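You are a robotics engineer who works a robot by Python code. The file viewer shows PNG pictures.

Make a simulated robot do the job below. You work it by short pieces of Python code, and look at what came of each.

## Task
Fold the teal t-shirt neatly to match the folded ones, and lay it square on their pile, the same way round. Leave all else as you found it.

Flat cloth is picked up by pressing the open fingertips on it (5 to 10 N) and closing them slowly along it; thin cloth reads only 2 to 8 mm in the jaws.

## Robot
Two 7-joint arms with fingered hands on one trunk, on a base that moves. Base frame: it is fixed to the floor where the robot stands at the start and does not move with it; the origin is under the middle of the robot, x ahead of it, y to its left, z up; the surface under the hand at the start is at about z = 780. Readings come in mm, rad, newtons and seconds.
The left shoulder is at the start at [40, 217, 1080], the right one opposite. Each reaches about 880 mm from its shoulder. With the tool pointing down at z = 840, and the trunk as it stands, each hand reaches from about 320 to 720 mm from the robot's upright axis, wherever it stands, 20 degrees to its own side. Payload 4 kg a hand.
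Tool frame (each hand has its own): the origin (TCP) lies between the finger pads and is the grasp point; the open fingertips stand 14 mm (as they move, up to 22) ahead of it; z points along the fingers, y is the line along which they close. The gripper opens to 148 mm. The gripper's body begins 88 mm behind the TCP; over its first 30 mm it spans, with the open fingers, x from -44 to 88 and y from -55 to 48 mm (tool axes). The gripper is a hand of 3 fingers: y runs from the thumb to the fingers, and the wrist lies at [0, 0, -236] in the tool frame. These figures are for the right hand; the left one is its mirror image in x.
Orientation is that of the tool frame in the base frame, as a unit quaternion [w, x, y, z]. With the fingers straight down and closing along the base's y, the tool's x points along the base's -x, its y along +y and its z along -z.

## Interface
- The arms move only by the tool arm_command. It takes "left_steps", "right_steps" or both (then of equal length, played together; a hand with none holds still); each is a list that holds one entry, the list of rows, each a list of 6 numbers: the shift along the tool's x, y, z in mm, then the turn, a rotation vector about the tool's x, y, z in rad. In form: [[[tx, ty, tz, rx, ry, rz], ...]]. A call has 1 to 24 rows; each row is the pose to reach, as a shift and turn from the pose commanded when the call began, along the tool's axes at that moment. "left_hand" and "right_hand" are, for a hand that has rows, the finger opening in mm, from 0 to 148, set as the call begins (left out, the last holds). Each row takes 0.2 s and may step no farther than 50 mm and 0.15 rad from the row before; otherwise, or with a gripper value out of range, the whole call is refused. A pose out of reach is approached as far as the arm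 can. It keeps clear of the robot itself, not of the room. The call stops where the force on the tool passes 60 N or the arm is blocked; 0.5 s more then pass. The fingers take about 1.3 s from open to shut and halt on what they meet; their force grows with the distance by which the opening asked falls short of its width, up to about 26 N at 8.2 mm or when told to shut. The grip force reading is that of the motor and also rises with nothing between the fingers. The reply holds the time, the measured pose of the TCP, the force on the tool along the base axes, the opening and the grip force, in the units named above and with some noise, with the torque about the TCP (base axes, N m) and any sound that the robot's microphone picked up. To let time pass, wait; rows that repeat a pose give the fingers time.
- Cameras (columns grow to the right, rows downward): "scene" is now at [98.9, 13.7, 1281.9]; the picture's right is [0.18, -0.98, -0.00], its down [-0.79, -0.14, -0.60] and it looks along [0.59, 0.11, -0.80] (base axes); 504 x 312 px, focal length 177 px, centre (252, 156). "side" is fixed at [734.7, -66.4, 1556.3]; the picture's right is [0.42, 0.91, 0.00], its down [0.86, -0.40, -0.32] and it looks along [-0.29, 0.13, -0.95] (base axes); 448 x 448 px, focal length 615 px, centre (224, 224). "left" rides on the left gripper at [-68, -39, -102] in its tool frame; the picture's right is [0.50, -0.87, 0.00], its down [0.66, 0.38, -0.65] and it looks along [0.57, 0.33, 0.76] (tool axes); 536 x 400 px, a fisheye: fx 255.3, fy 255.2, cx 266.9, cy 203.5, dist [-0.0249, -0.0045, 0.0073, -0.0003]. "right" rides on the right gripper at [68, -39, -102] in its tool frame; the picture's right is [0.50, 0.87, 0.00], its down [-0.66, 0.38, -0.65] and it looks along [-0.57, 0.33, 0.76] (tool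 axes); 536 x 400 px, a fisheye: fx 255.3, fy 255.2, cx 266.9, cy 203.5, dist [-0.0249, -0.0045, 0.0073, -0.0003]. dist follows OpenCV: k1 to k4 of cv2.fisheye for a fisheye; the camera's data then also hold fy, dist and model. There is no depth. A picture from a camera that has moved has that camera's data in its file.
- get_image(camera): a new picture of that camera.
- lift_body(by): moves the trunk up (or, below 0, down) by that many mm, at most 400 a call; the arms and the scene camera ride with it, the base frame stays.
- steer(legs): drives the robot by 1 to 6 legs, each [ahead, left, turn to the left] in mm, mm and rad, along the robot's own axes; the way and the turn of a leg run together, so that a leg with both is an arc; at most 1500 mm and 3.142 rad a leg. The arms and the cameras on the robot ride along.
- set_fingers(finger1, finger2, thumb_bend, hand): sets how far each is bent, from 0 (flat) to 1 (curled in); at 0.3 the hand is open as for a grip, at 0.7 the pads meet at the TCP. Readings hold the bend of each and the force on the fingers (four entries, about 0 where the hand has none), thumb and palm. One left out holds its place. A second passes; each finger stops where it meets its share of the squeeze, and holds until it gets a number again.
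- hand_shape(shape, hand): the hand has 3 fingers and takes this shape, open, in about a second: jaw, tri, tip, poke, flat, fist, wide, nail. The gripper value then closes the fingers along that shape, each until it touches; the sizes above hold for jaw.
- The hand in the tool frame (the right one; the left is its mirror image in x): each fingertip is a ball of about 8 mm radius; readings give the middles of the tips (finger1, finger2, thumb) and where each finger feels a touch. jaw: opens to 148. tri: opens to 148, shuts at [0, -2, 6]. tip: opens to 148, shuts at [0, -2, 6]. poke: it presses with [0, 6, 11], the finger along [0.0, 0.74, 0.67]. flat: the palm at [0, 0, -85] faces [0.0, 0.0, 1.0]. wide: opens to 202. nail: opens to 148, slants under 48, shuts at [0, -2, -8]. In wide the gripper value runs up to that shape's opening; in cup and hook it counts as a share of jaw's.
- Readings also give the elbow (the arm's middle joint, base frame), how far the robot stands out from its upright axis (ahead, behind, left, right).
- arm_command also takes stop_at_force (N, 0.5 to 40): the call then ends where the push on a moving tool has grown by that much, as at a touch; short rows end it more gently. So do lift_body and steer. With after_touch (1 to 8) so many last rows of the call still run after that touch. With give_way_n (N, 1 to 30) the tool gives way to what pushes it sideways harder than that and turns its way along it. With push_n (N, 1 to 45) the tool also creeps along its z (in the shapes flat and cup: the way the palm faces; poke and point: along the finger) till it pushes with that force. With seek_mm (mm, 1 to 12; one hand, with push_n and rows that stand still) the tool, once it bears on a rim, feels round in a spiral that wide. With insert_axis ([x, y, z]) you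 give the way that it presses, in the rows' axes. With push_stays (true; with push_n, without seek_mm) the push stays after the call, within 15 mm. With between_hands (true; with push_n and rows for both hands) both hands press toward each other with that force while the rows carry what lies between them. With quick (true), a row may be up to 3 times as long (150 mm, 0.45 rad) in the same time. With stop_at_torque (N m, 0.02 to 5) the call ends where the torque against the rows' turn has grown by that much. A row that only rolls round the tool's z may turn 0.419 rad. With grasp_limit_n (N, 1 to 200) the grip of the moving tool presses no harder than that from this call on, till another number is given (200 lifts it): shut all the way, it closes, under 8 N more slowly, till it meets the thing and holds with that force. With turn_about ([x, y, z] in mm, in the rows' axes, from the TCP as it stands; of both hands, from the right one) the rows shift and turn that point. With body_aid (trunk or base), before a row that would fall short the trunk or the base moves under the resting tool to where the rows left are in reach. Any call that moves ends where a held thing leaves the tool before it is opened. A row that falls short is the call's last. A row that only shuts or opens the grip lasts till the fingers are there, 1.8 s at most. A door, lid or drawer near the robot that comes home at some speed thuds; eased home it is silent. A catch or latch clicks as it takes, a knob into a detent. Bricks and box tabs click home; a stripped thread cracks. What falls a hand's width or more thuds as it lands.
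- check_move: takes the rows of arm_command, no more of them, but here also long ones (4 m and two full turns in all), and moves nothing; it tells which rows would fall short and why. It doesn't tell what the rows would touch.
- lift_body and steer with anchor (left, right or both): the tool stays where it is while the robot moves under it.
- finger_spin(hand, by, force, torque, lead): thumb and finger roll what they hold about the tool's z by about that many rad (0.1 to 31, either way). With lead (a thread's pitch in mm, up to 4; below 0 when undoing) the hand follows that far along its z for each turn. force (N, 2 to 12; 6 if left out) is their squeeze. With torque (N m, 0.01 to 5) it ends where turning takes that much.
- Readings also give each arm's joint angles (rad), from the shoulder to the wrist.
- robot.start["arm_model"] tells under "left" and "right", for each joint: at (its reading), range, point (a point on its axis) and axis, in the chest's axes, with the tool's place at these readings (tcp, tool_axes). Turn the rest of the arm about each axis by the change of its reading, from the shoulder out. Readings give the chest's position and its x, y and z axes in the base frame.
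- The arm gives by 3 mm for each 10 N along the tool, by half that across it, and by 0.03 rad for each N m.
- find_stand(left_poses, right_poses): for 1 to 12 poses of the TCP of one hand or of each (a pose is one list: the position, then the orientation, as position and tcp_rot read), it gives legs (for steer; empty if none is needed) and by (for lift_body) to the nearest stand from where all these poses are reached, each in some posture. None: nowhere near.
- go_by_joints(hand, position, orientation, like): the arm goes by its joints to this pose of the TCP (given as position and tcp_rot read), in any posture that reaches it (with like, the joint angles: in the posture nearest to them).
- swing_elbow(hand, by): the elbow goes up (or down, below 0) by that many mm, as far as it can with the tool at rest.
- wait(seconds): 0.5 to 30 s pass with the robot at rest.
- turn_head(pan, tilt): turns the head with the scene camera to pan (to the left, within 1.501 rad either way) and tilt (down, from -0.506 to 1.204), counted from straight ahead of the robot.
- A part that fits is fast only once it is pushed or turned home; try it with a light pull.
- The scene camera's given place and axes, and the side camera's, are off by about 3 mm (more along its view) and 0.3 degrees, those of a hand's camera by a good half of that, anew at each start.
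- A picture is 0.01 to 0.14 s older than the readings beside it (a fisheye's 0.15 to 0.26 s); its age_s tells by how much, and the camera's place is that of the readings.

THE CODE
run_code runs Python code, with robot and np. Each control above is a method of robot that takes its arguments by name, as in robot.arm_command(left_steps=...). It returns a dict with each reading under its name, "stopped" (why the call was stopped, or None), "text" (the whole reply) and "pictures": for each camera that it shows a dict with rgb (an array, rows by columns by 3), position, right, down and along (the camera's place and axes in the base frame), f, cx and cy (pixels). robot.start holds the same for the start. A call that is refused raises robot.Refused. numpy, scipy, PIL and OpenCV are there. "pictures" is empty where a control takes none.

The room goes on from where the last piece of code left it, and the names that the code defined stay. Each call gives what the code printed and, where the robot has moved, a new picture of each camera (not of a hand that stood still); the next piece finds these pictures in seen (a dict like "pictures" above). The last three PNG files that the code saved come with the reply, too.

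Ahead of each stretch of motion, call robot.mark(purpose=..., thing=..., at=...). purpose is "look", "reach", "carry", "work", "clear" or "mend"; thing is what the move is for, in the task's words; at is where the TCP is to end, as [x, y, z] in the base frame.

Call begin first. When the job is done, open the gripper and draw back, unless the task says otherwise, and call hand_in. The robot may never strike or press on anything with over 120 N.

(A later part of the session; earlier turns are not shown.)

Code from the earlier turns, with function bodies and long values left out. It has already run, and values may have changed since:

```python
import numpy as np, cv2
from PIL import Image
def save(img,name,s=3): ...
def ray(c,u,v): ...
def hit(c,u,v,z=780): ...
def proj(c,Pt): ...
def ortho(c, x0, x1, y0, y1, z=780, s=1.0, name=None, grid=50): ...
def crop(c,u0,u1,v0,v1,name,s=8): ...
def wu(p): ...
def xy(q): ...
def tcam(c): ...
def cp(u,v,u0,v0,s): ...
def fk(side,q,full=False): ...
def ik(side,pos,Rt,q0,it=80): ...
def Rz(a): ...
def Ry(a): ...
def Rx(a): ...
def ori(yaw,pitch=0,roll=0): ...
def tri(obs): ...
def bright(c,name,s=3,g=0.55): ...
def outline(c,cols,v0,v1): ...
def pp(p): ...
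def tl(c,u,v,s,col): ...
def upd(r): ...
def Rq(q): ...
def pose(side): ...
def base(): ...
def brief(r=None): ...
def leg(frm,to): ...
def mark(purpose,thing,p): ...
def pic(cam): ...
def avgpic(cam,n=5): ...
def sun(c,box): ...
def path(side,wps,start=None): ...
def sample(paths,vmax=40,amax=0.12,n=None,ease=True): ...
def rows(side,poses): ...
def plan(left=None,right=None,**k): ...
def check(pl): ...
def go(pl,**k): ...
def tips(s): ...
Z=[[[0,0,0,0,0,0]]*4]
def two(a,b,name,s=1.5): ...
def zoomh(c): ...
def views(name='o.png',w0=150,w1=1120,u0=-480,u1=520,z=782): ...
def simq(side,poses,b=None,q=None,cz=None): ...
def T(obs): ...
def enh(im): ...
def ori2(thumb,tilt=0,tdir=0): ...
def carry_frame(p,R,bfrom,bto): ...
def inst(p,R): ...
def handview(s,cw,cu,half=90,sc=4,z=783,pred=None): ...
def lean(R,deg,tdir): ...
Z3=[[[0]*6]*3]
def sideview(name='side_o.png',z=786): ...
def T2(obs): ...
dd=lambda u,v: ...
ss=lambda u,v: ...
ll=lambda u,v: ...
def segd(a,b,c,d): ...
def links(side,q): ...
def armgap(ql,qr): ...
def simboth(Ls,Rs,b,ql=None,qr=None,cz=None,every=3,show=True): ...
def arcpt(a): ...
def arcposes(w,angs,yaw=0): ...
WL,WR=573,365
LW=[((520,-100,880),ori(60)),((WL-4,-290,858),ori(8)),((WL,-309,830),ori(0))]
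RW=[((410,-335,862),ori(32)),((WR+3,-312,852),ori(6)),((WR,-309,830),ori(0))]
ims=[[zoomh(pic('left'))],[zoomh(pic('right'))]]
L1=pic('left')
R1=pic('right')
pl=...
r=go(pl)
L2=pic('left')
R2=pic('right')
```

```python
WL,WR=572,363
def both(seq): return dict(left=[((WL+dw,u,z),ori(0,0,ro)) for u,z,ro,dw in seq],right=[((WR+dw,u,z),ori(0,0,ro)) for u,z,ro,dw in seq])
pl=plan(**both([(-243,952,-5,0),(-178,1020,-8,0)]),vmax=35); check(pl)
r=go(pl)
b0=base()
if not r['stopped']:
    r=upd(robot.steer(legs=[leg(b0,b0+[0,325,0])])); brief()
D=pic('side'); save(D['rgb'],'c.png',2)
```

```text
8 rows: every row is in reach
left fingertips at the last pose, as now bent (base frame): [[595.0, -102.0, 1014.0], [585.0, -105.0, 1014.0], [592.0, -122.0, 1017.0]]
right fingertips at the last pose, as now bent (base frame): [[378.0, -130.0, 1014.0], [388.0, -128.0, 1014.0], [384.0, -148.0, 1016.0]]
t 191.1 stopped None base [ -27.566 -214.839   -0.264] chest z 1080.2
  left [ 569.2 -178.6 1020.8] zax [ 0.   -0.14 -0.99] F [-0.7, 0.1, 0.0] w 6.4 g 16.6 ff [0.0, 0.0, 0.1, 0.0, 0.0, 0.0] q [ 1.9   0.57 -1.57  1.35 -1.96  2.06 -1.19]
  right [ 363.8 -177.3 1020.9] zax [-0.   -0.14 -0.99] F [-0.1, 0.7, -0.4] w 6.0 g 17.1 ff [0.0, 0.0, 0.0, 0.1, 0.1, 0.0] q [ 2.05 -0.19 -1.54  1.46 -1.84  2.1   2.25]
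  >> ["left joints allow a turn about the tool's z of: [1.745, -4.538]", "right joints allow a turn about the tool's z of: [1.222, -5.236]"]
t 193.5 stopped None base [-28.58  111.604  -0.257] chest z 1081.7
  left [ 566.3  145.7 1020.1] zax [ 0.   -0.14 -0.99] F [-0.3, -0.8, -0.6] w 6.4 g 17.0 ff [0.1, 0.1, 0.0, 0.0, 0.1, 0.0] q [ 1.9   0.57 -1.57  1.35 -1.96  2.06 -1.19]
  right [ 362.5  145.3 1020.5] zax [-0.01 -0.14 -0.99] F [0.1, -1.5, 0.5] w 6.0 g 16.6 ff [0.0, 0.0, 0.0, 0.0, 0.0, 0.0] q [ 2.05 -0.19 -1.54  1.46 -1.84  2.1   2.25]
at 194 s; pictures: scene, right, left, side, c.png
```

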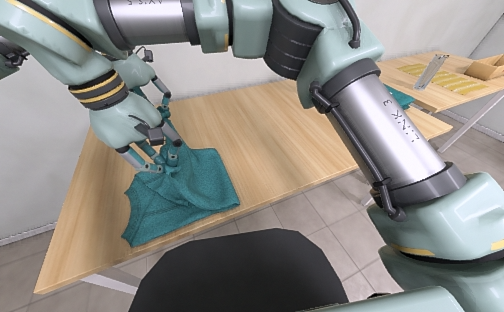

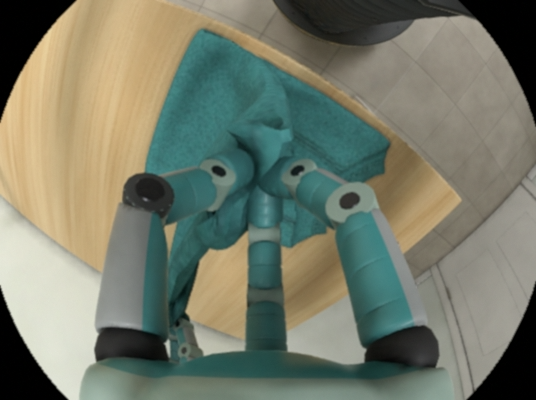

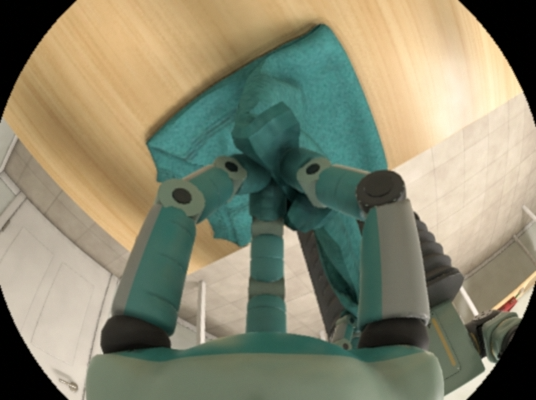

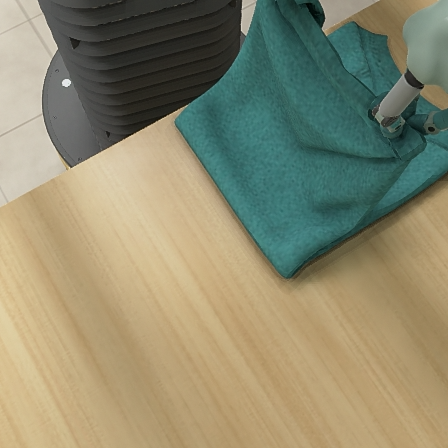

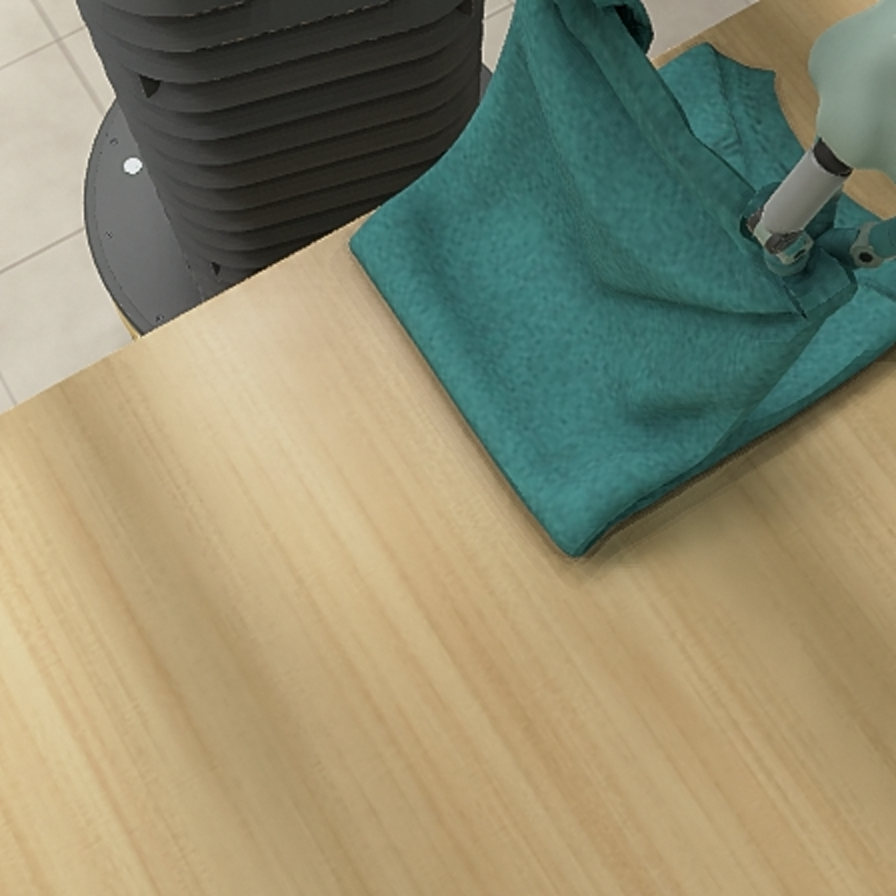

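```python
D=sideview(z=792)
for h in (785,795): print(wu(hit(D,175,122,h)).round(0),wu(hit(D,287,279,h)).round(0))
seq=[(205,962,-17,0),(245,895,-22,-1),(262,845,-24,-2)]
pl=plan(**both(seq),vmax=30)
for bb in ([-28,290,-14.7],[-28,310,-14.7],[-10,300,-10]):
    b=np.array([bb[0],bb[1],np.radians(bb[2])]); print(bb)
    q1=q2=None
    for t in np.linspace(0,1,8): q1,q2,e,g=simboth([pose('left')],[pose('right')],base()*(1-t)+b*t,q1,q2,show=False)
    simboth(pl['left'],pl['right'],b,q1,q2,every=4)
```

```text
[336.   0. 785.] [606.   7. 785.]
[340.  -2. 795.] [607.   5. 795.]
[-28, 290, -14.7]
0 [ 567.  153. 1014.] L [ 1.85  0.1  -1.57  0.85 -1.97  2.01 -1.2 ] 0 R [ 2.03  0.24 -1.63  1.76 -1.87  2.09  2.11] 0 gap 164
4 [572. 219. 943.] L [ 1.64  0.43 -1.42  1.28 -1.97  1.78 -1.  ] 0 R [ 1.94 -0.04 -1.73  1.69 -1.97  2.08  2.28] 0 gap 178
8 [570. 260. 854.] L [ 1.42  0.59 -1.36  1.43 -1.97  1.57 -0.97] 0 R [ 1.79 -0.23 -1.85  1.58 -2.06  2.04  2.38] 0 gap 173
9 [570. 262. 845.] L [ 1.4   0.6  -1.36  1.44 -1.98  1.55 -0.97] 0 R [ 1.77 -0.24 -1.86  1.57 -2.07  2.03  2.39] 0 gap 172
[-28, 310, -14.7]
0 [ 567.  153. 1014.] L [ 1.85  0.03 -1.58  0.75 -1.96  2.02 -1.23] 0 R [ 2.03  0.29 -1.64  1.78 -1.88  2.09  2.08] 0 gap 160
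4 [572. 219. 943.] L [ 1.64  0.38 -1.42  1.23 -1.97  1.77 -0.99] 0 R [ 1.94  0.01 -1.73  1.73 -1.98  2.08  2.27] 0 gap 178
8 [570. 260. 854.] L [ 1.43  0.54 -1.36  1.4  -1.98  1.57 -0.95] 0 R [ 1.79 -0.18 -1.85  1.64 -2.07  2.03  2.38] 0 gap 175
9 [570. 262. 845.] L [ 1.41  0.55 -1.36  1.41 -1.98  1.55 -0.95] 0 R [ 1.77 -0.19 -1.86  1.63 -2.08  2.03  2.39] 0 gap 175
[-10, 300, -10]
0 [ 567.  153. 1014.] L [ 1.85 -0.04 -1.56  0.78 -1.96  2.01 -1.21] 0 R [ 2.03  0.37 -1.61  1.91 -1.87  2.11  2.2 ] 0 gap 162
4 [572. 219. 943.] L [ 1.64  0.31 -1.42  1.25 -1.97  1.77 -0.99] 0 R [ 1.93  0.08 -1.71  1.85 -1.97  2.1   2.39] 0 gap 179
8 [570. 260. 854.] L [ 1.43  0.47 -1.37  1.42 -1.99  1.58 -0.95] 0 R [ 1.78 -0.11 -1.83  1.75 -2.07  2.06  2.5 ] 0 gap 175
9 [570. 262. 845.] L [ 1.41  0.48 -1.36  1.42 -1.99  1.56 -0.95] 0 R [ 1.76 -0.12 -1.85  1.74 -2.08  2.05  2.51] 0 gap 175
at 194 s; pictures: side_o.png
```

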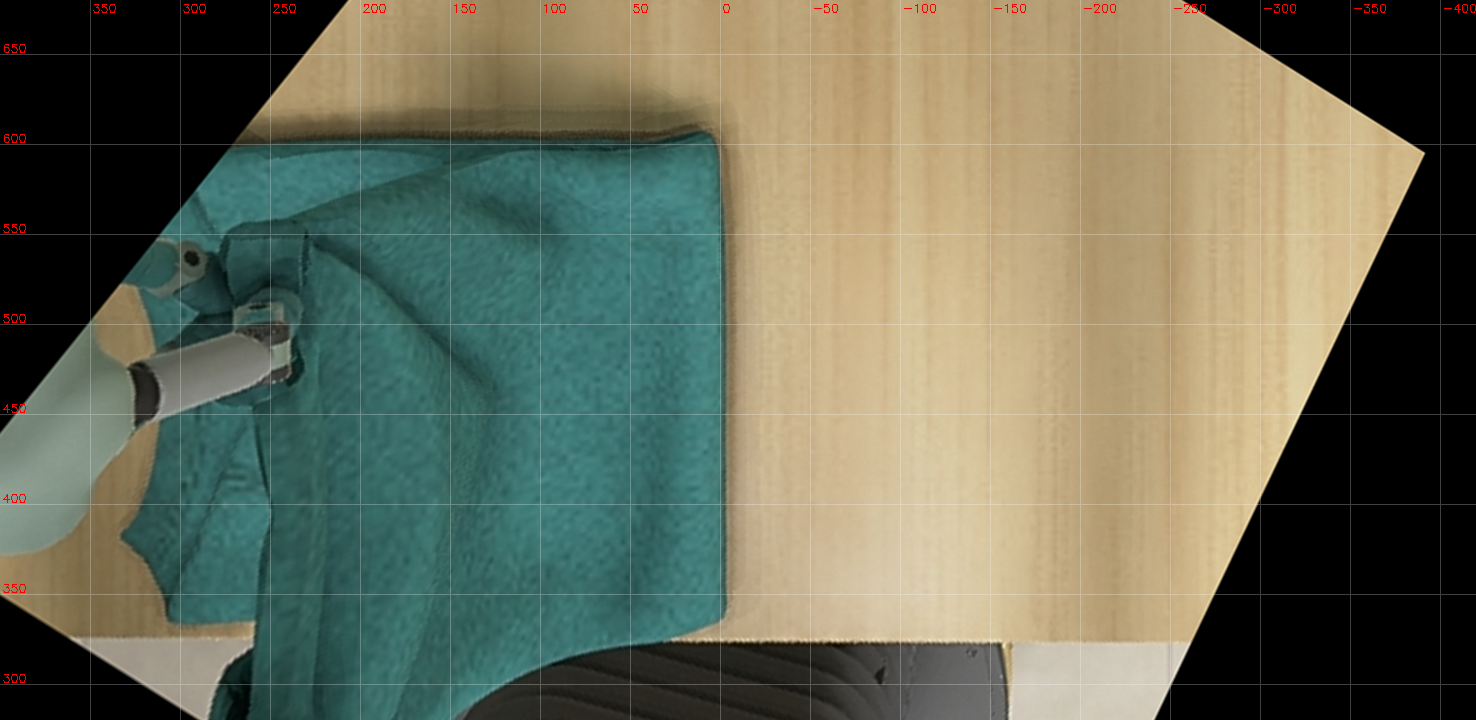

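```python
r=upd(robot.steer(legs=[leg(base(),[-15,300,np.radians(-12)])],anchor='both')); brief()
seq=[(205,963,-17,-1),(248,897,-23,-2),(270,840,-27,-2)]
pl=plan(**both(seq),vmax=28); check(pl)
if not r['stopped']: r=go(pl)
D=sideview(z=795); S=pic('scene'); ortho(tcam(S),280,700,-100,450,z=795,s=2.2,name='o.png');
```

```text
t 198.8 stopped None base [-1.58750e+01  3.02052e+02 -2.13000e-01] chest z 1081.7
  left [ 566.   144.3 1019.5] zax [ 0.   -0.14 -0.99] F [0.2, -0.4, 0.6] w 6.4 g 17.5 ff [0.0, 0.0, 0.1, 0.0, 0.0, 0.0] q [ 1.89 -0.   -1.59  0.82 -1.93  2.02 -1.18]
  right [ 358.6  143.8 1021.3] zax [-0.01 -0.14 -0.99] F [0.3, 0.5, -0.1] w 6.0 g 17.0 ff [0.0, 0.1, 0.0, 0.0, 0.1, 0.0] q [ 2.06  0.36 -1.6   1.9  -1.84  2.1   2.17]
11 rows: every row is in reach
left fingertips at the last pose, as now bent (base frame): [[536.0, 343.0, 835.0], [526.0, 340.0, 835.0], [532.0, 325.0, 843.0]]
right fingertips at the last pose, as now bent (base frame): [[321.0, 314.0, 833.0], [330.0, 316.0, 833.0], [327.0, 300.0, 841.0]]
t 201.6 stopped None base [-1.58880e+01  3.01953e+02 -2.13000e-01] chest z 1080.6
  left [569.4 270.2 843. ] zax [ 0.   -0.45 -0.89] F [0.0, -0.5, 0.3] w 6.5 g 16.8 ff [0.0, 0.1, 0.1, 0.0, 0.0, 0.0] q [ 1.4   0.59 -1.37  1.51 -1.94  1.48 -0.91]
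  right [361.1 269.8 838.9] zax [-0.   -0.45 -0.89] F [-0.3, -0.4, 0.4] w 5.9 g 17.0 ff [0.0, 0.0, 0.1, 0.0, 0.1, 0.0] q [ 1.78 -0.22 -1.88  1.67 -2.06  2.05  2.49]
  >> ["left joints allow a turn about the tool's z of: [2.094, -4.363]", "right joints allow a turn about the tool's z of: [1.047, -5.585]"]
at 202 s; pictures: scene, right, left, side, side_o.png, o.png
```

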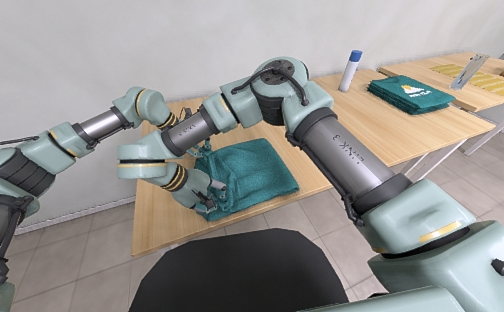

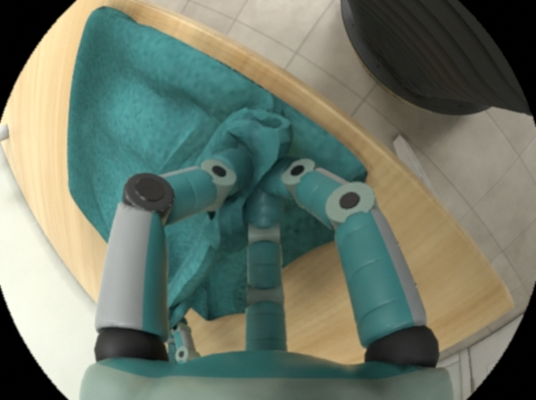

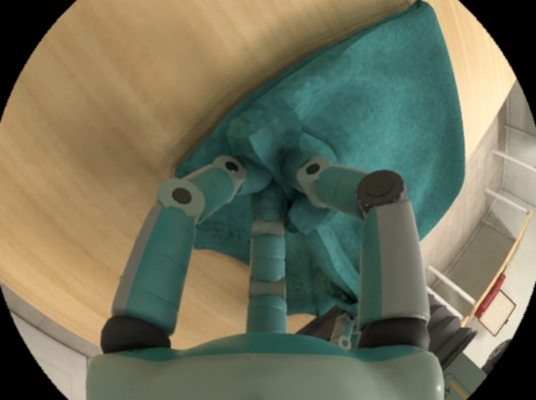

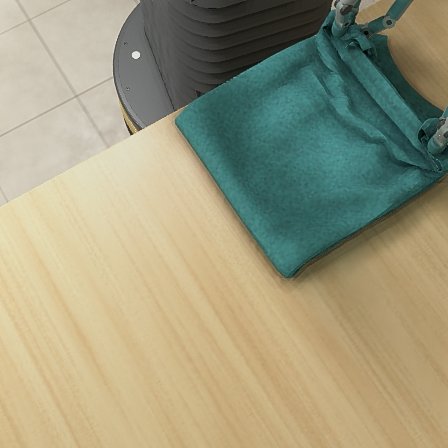

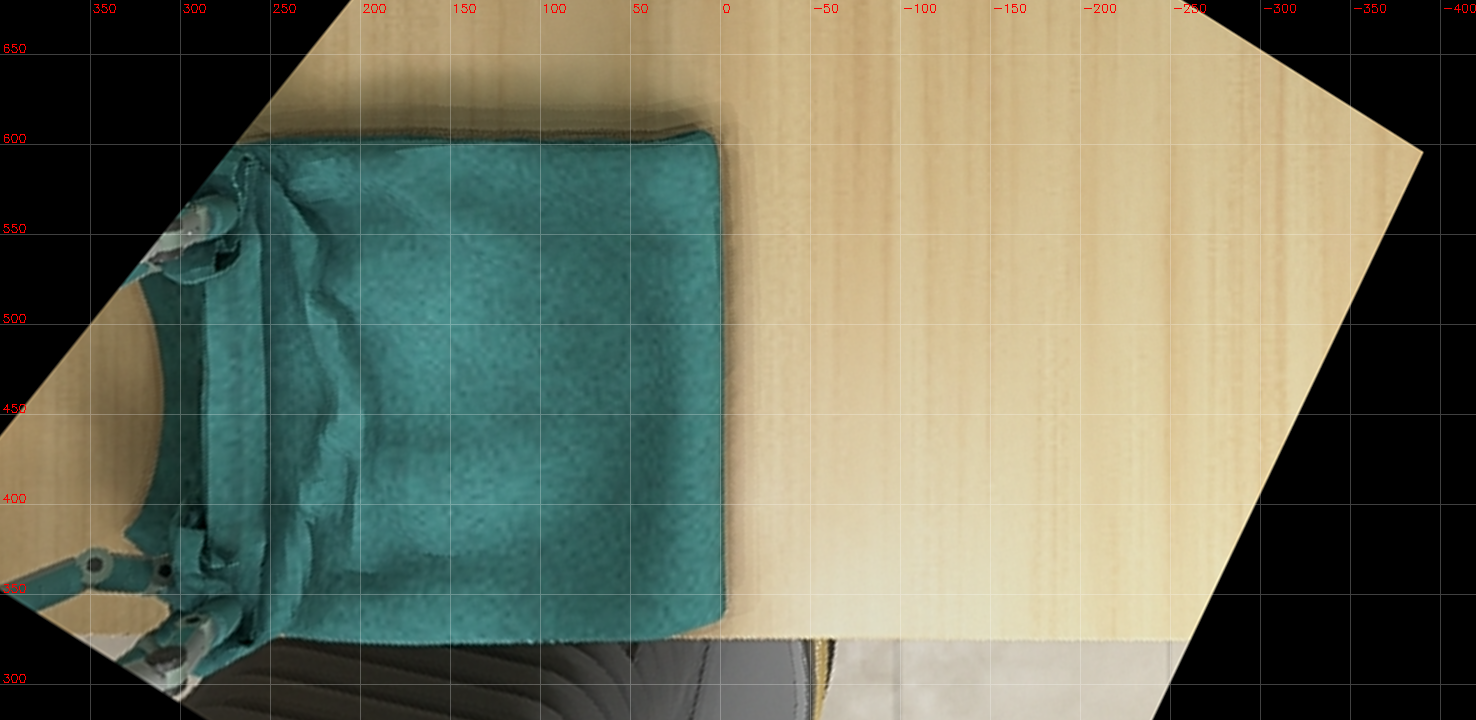

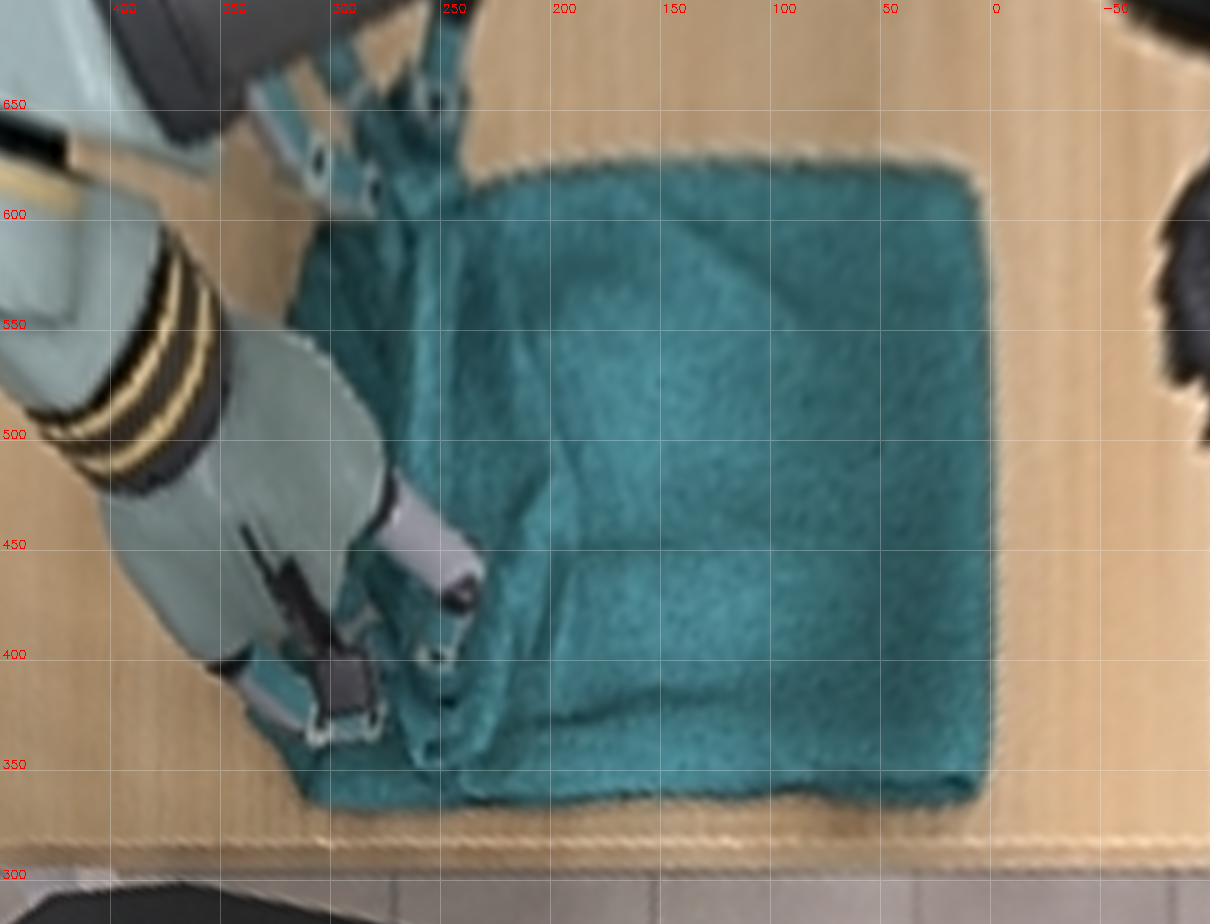

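```python
D=avgpic('side',4);L=avgpic('left',3);Rr=avgpic('right',3)
save(enh(np.asarray(D['rgb'])[0:200,280:448]),'c.png',5.5)
save(np.hstack([enh(np.asarray(L['rgb'])[60:340,190:450]),enh(np.asarray(Rr['rgb'])[60:340,100:360])]),'g.png',3)
```

```text
at 202 s; pictures: c.png, g.png
```

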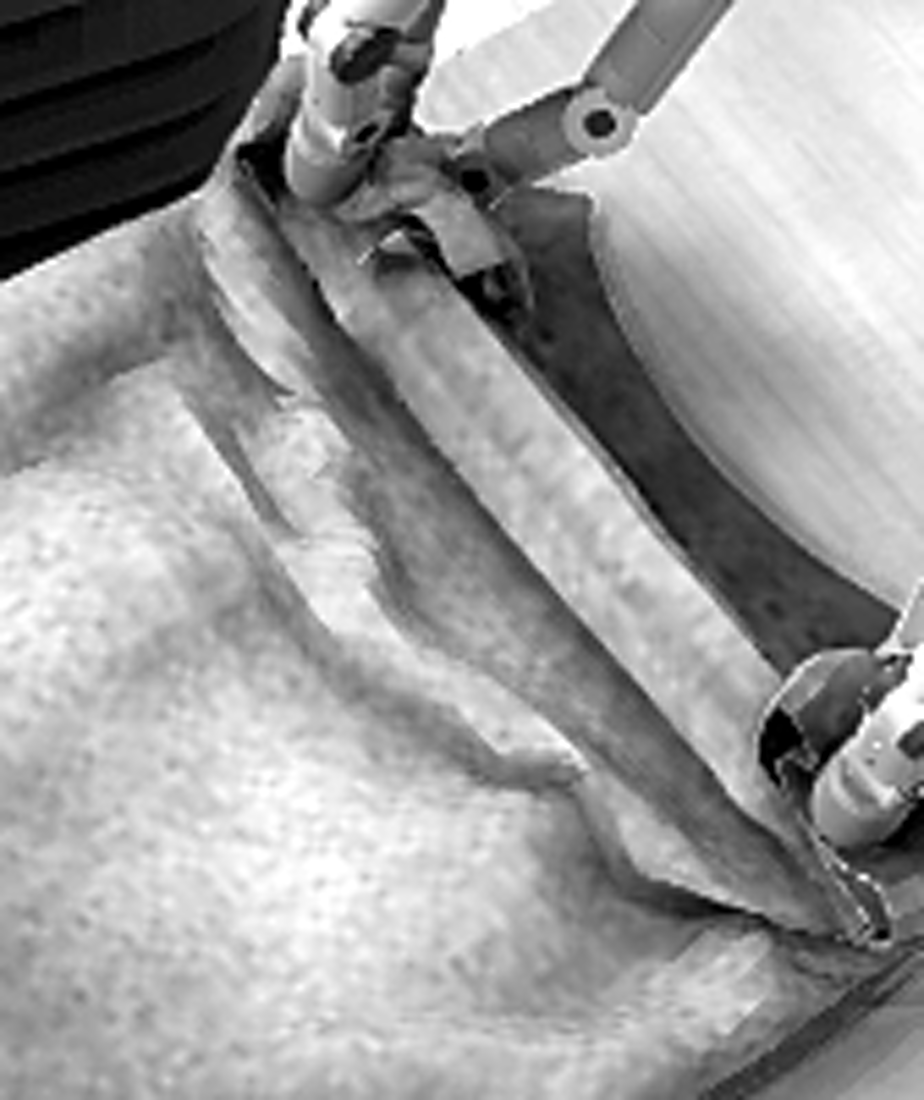

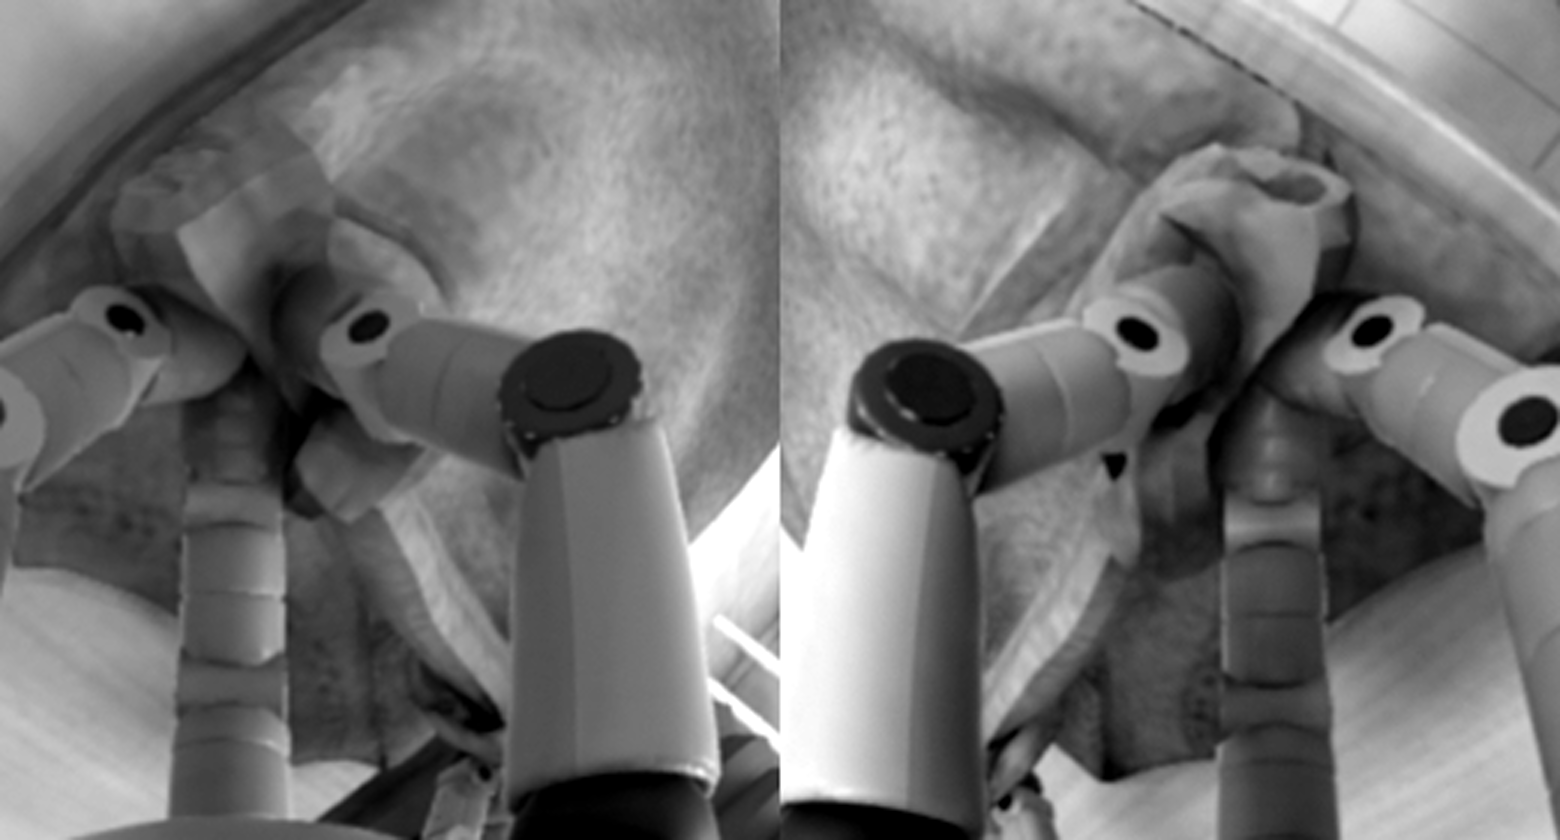

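```python
pl=plan(**both([(282,838,-29,-1),(292,831,-30,0)]),vmax=10); check(pl); r=go(pl)
D=sideview(z=795)
```

```text
5 rows: every row is in reach
left fingertips at the last pose, as now bent (base frame): [[536.0, 364.0, 823.0], [526.0, 361.0, 824.0], [532.0, 347.0, 832.0]]
right fingertips at the last pose, as now bent (base frame): [[320.0, 336.0, 825.0], [329.0, 339.0, 826.0], [326.0, 322.0, 834.0]]
t 203.4 stopped None base [-1.58880e+01  3.01953e+02 -2.13000e-01] chest z 1080.6
  left [571.7 291.6 829.4] zax [-0.   -0.5  -0.87] F [-0.2, -0.3, -0.1] w 6.5 g 16.8 ff [0.0, 0.1, 0.0, 0.1, 0.1, 0.0] q [ 1.34  0.65 -1.34  1.52 -1.9   1.42 -0.96]
  right [364.3 292.6 831.2] zax [ 0.   -0.5  -0.87] F [1.0, 0.0, 0.5] w 5.9 g 17.1 ff [0.1, 0.0, 0.0, 0.0, 0.0, 0.0] q [ 1.78 -0.33 -1.93  1.55 -2.05  2.08  2.44]
  >> ["left joints allow a turn about the tool's z of: [1.92, -4.538]", "right joints allow a turn about the tool's z of: [1.047, -5.411]"]
at 203 s; pictures: scene, right, left, side, side_o.png
```

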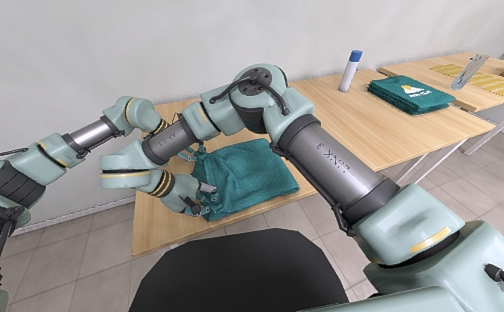

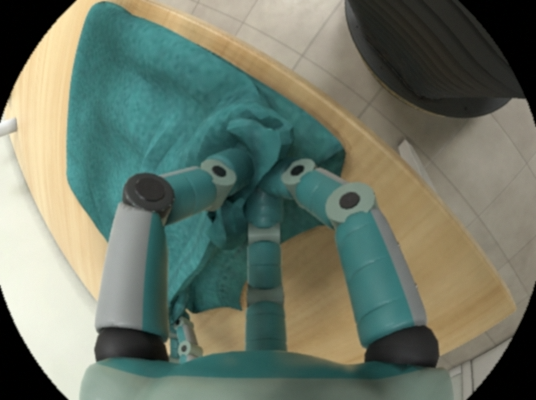

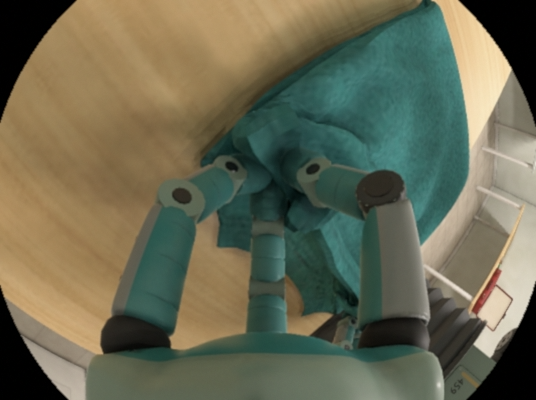

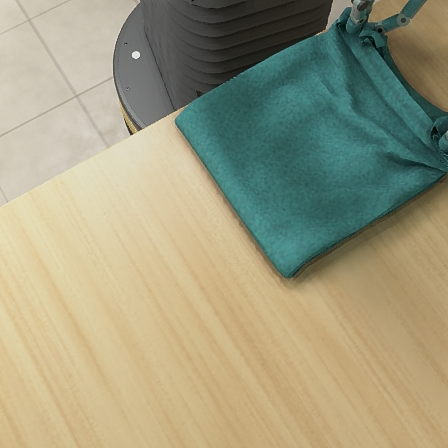

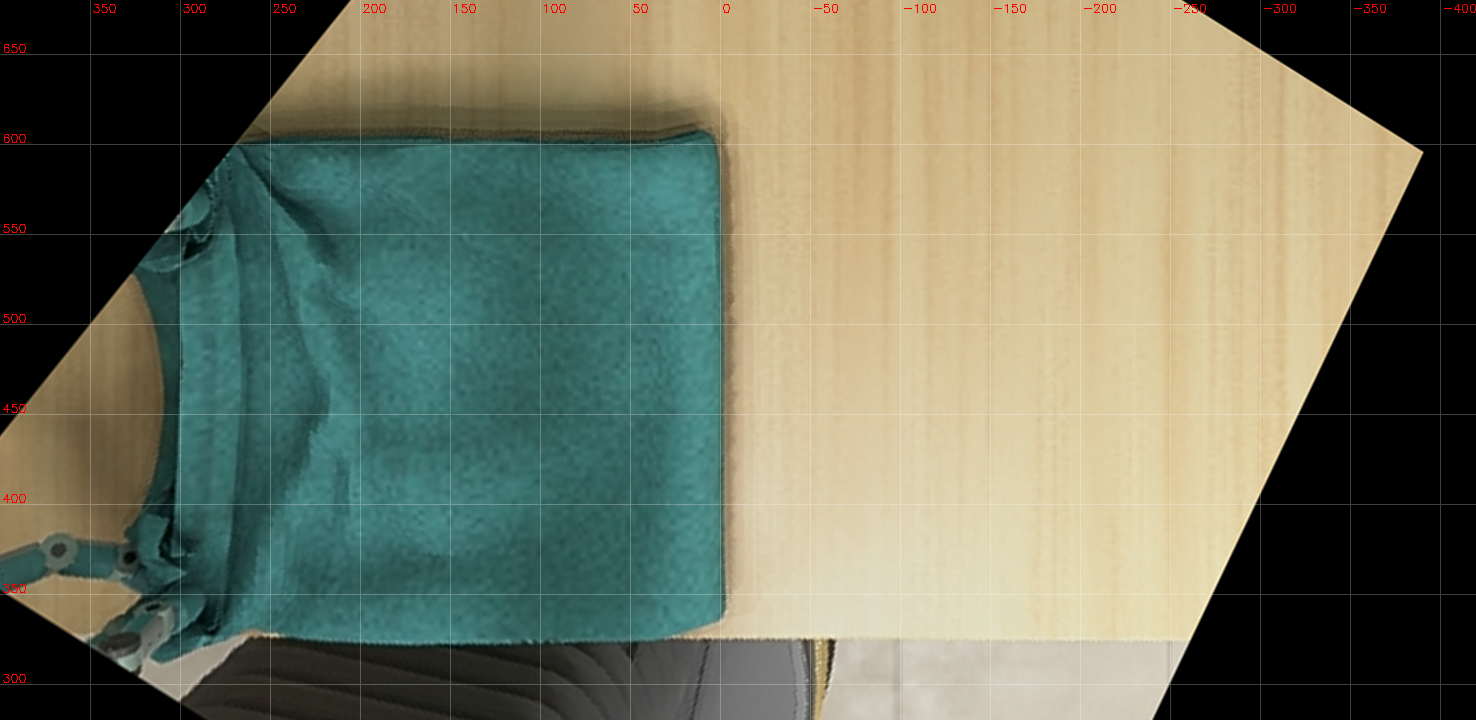

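```python
pl=plan(**both([(299,828,-27,0),(304,824,-24,0)]),vmax=8,n=3,ease=False); r=go(pl)
mark('clear','teal t-shirt (hem)',[363,375,850])
pl=plan(**both([(316,820,-16,0),(340,816,-7,0),(368,815,0,0),(376,850,0,0)]),vmax=15,amax=0.1)
for s in pl: pl[s]=[pose(s)]*3+pl[s]
check(pl); r=go(pl,left_hand=26,right_hand=26)
D=sideview(z=795)
save(np.hstack([np.asarray(pic('left')['rgb'])[0:300,100:500],np.asarray(pic('right')['rgb'])[0:300,30:430]]),'g.png',1.9)
```

```text
t 204.6 stopped None base [-1.58880e+01  3.01953e+02 -2.13000e-01] chest z 1080.6
  left [572.6 306.2 822.9] zax [-0.   -0.41 -0.91] F [0.2, -0.9, 0.8] w 6.5 g 17.5 ff [0.0, 0.0, 0.2, 0.0, 0.1, 0.1] q [ 1.39  0.64 -1.4   1.52 -1.95  1.49 -0.96]
  right [361.6 305.7 823.6] zax [-0.   -0.41 -0.91] F [-0.1, -0.6, -0.3] w 6.0 g 16.9 ff [0.1, 0.0, 0.0, 0.0, 0.0, 0.1] q [ 1.74 -0.28 -1.87  1.58 -2.07  2.02  2.5 ]
  >> ["left joints allow a turn about the tool's z of: [2.094, -4.363]", "right joints allow a turn about the tool's z of: [0.873, -5.585]"]
13 rows: every row is in reach
left fingertips at the last pose, as now bent (base frame): [[524.0, 449.0, 844.0], [515.0, 446.0, 844.0], [521.0, 429.0, 844.0]]
right fingertips at the last pose, as now bent (base frame): [[309.0, 420.0, 844.0], [318.0, 422.0, 845.0], [315.0, 404.0, 844.0]]
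t 208.5 stopped None base [-1.58880e+01  3.01953e+02 -2.13000e-01] chest z 1081.8
  left [570.2 375.8 851.1] zax [ 0. -0. -1.] F [0.4, -0.4, -0.2] w 26.3 g 0.0 ff [0.1, 0.0, 0.1, 0.0, 0.0, 0.0] q [ 1.64  0.59 -1.66  1.5  -2.1   1.85 -1.03]
  right [363.8 372.9 850.7] zax [-0. -0. -1.] F [0.9, 0.0, 0.2] w 26.7 g 0.1 ff [0.0, 0.0, 0.1, 0.0, 0.0, 0.1] q [ 1.64 -0.17 -1.62  1.67 -2.09  1.83  2.62]
  >> ["left joints allow a turn about the tool's z of: [1.92, -4.363]", "right joints allow a turn about the tool's z of: [0.873, -5.585]"]
at 208 s; pictures: scene, right, left, side, side_o.png, g.png
```

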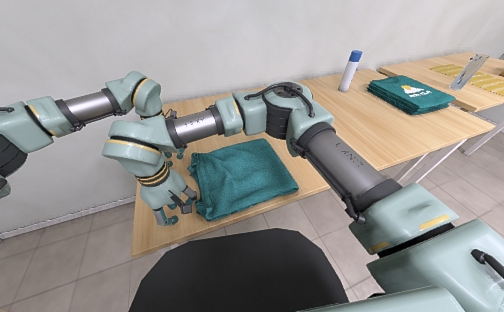

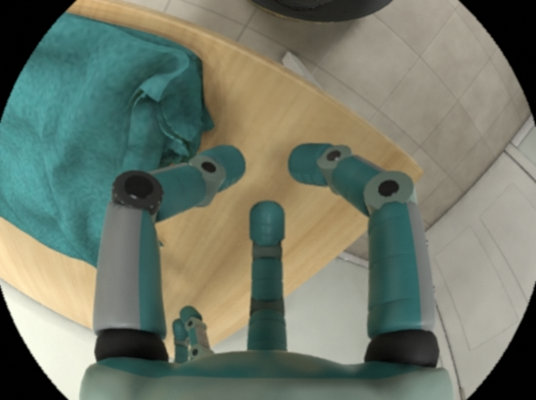

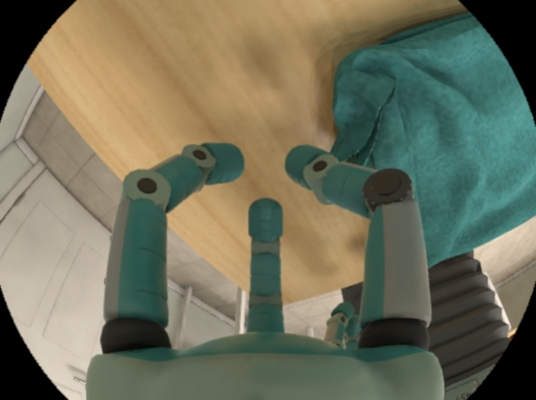

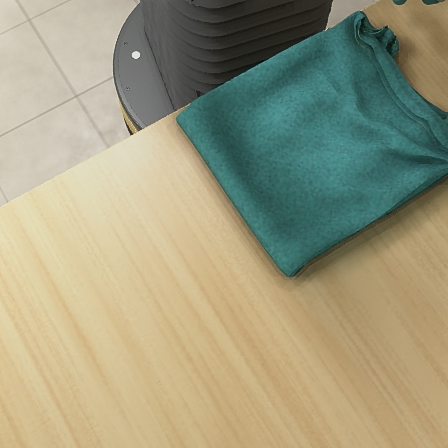

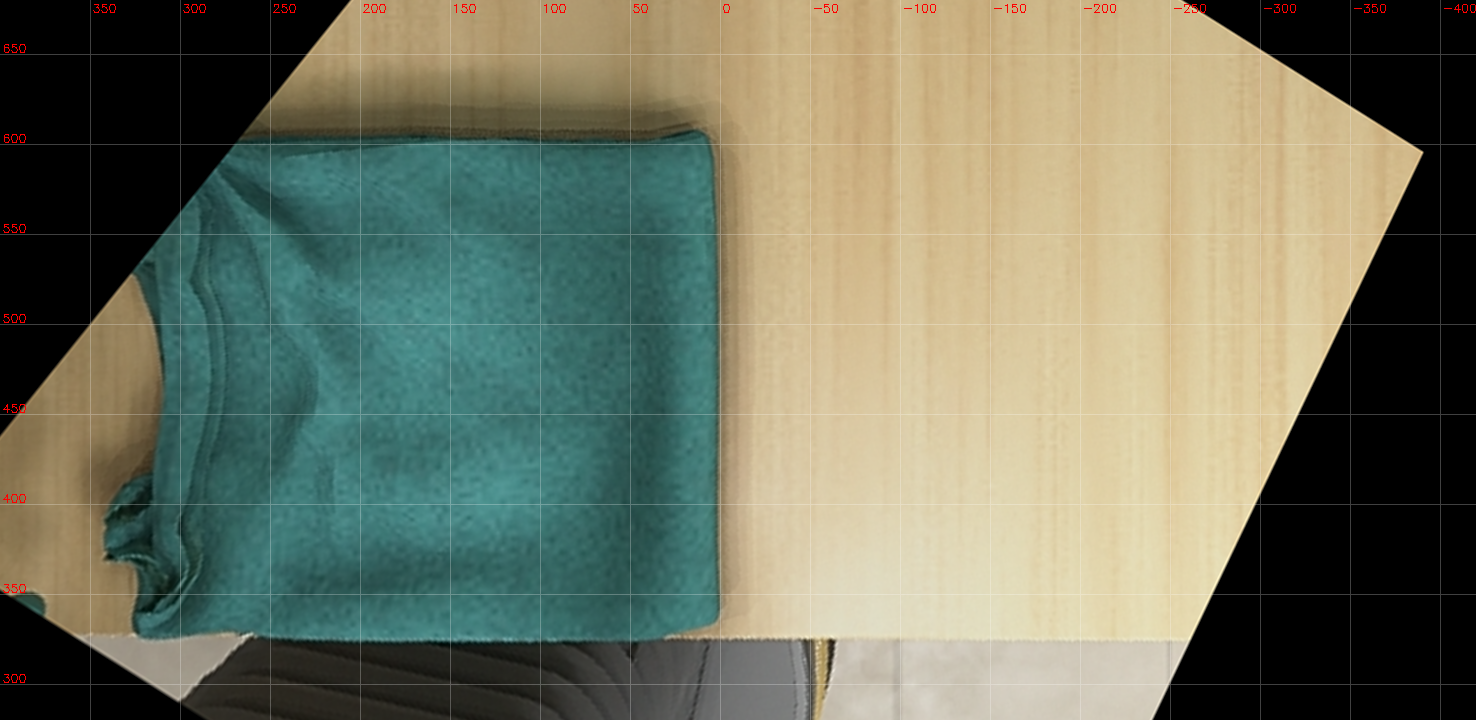

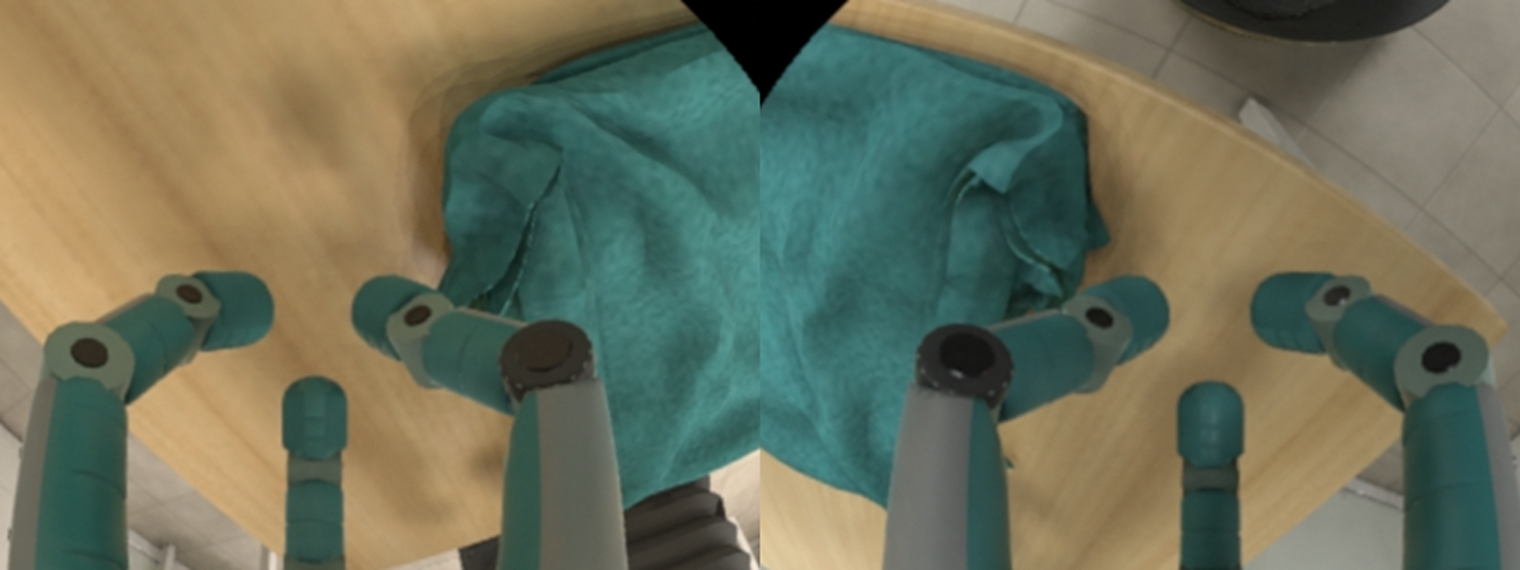

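```python
D=avgpic('side',4);L=avgpic('left',3);Rr=avgpic('right',3);S=avgpic('scene',4)
ims=[]
for c in (D,S,L,Rr):
    im=ortho(tcam(c),310,630,200,360,z=810,s=2.4,grid=0); g=im[...,1].astype(float); m=(im[...,1].astype(int)-im[...,0]>25)
    lo,hi=np.percentile(g[m],[1,99.5]); g=np.clip((g-lo)/(hi-lo)*255,0,255).astype(np.uint8); g=np.dstack([g]*3).copy()
    for u in range(220,360,20): cv2.line(g,(int((360-u)*2.4),0),(int((360-u)*2.4),12),(255,0,0),1); cv2.putText(g,str(u),(int((360-u)*2.4)-12,24),0,0.35,(255,0,0))
    for w in range(320,630,20): cv2.putText(g,str(w),(0,int((630-w)*2.4)+4),0,0.35,(255,0,0))
    ims.append(g); print(wu(c['position']).round(0))
Image.fromarray(np.hstack(ims)).save('g.png')
```

```text
[ 720. -160. 1556.]
[  85.  269. 1294.]
[638. 337. 952.]
[297. 335. 952.]
at 208 s; pictures: g.png
```

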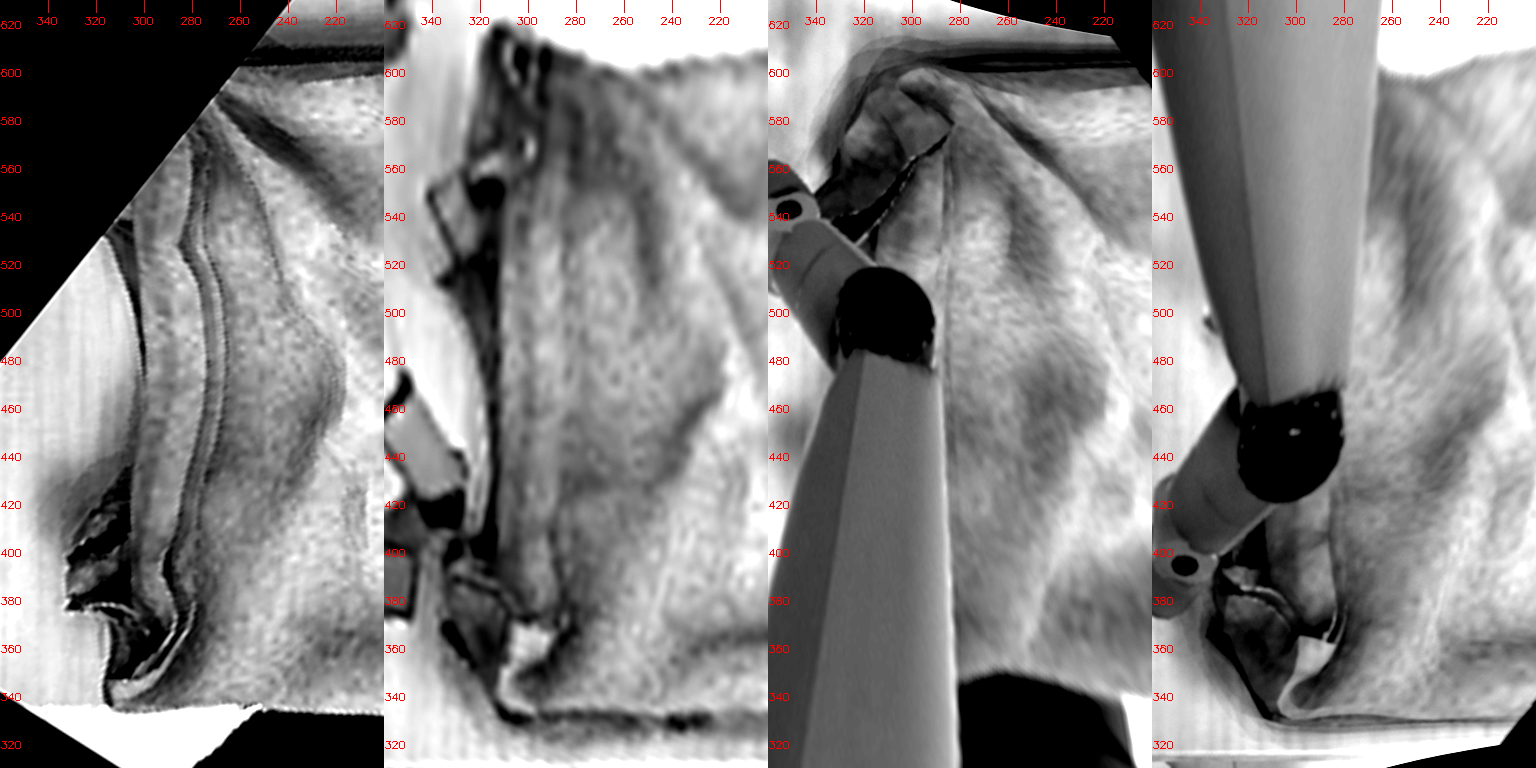

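```python
mark('work','teal t-shirt (smooth the far hem corner)',[574,340,805])
LW=[((571,335,852),ori(0)),((574,290,842),ori(0)),((574,283,812),ori(0))]
RW=[((420,190,868),ori(5)),((560,118,845),ori(15)),((572,108,810),ori(15))]
pl=plan(left=LW,right=RW,vmax=42); check(pl)
r=go(pl,left_hand=20,right_hand=14)
r=upd(robot.arm_command(left_steps=[[[0]*6]*5],right_steps=[[[0]*6]*5],push_n=4.5)); brief(); print(tips('left').round(0),tips('right').round(0))
save(np.asarray(pic('left')['rgb'])[30:330,100:500],'g.png',2.5)
```

```text
12 rows: every row is in reach
left fingertips at the last pose, as now bent (base frame): [[552.0, 367.0, 805.0], [515.0, 362.0, 805.0], [537.0, 334.0, 805.0]]
right fingertips at the last pose, as now bent (base frame): [[533.0, 186.0, 804.0], [566.0, 201.0, 804.0], [561.0, 164.0, 804.0]]
t 212.3 stopped None base [-1.58880e+01  3.01953e+02 -2.13000e-01] chest z 1081.7
  left [575.7 281.9 811.6] zax [ 0. -0. -1.] F [-0.6, -0.2, 1.3] w 19.8 g 0.0 ff [0.1, 0.0, 0.0, 0.0, 0.0, 0.1] q [ 1.56  0.35 -1.66  1.31 -2.12  1.78 -0.95]
  right [572.  111.6 810.5] zax [ 0.01  0.   -1.  ] F [-1.0, -0.1, 0.7] w 14.5 g 0.1 ff [0.0, 0.0, 0.1, 0.1, 0.1, 0.1] q [ 1.61  0.17 -1.79  1.03 -1.94  1.68  1.43]
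  >> ["left joints allow a turn about the tool's z of: [2.094, -4.363]", "right joints allow a turn about the tool's z of: [1.92, -4.363]"]
t 214.1 stopped None base [-1.58880e+01  3.01953e+02 -2.13000e-01] chest z 1081.9
  left [576.  281.5 808.6] zax [ 0. -0. -1.] F [-0.2, 1.0, 2.8] w 19.2 g 0.0 ff [0.0, 0.0, 0.0, 0.1, 0.1, 0.1] q [ 1.55  0.35 -1.66  1.31 -2.12  1.78 -0.95]
  right [572.6 111.6 804.5] zax [ 0.01  0.   -1.  ] F [0.2, -0.1, 3.4] w 12.6 g 0.1 ff [0.0, 0.0, 0.0, 0.0, 0.0, 0.0] q [ 1.6   0.17 -1.79  1.02 -1.94  1.67  1.43]
  >> ["left joints allow a turn about the tool's z of: [2.094, -4.363]", "right joints allow a turn about the tool's z of: [1.92, -4.363]"]
[[591. 290. 803.]
 [560. 290. 803.]
 [576. 264. 802.]] [[559. 115. 799.]
 [584. 122. 799.]
 [577.  97. 799.]]
at 214 s; pictures: scene, right, left, side, g.png
```

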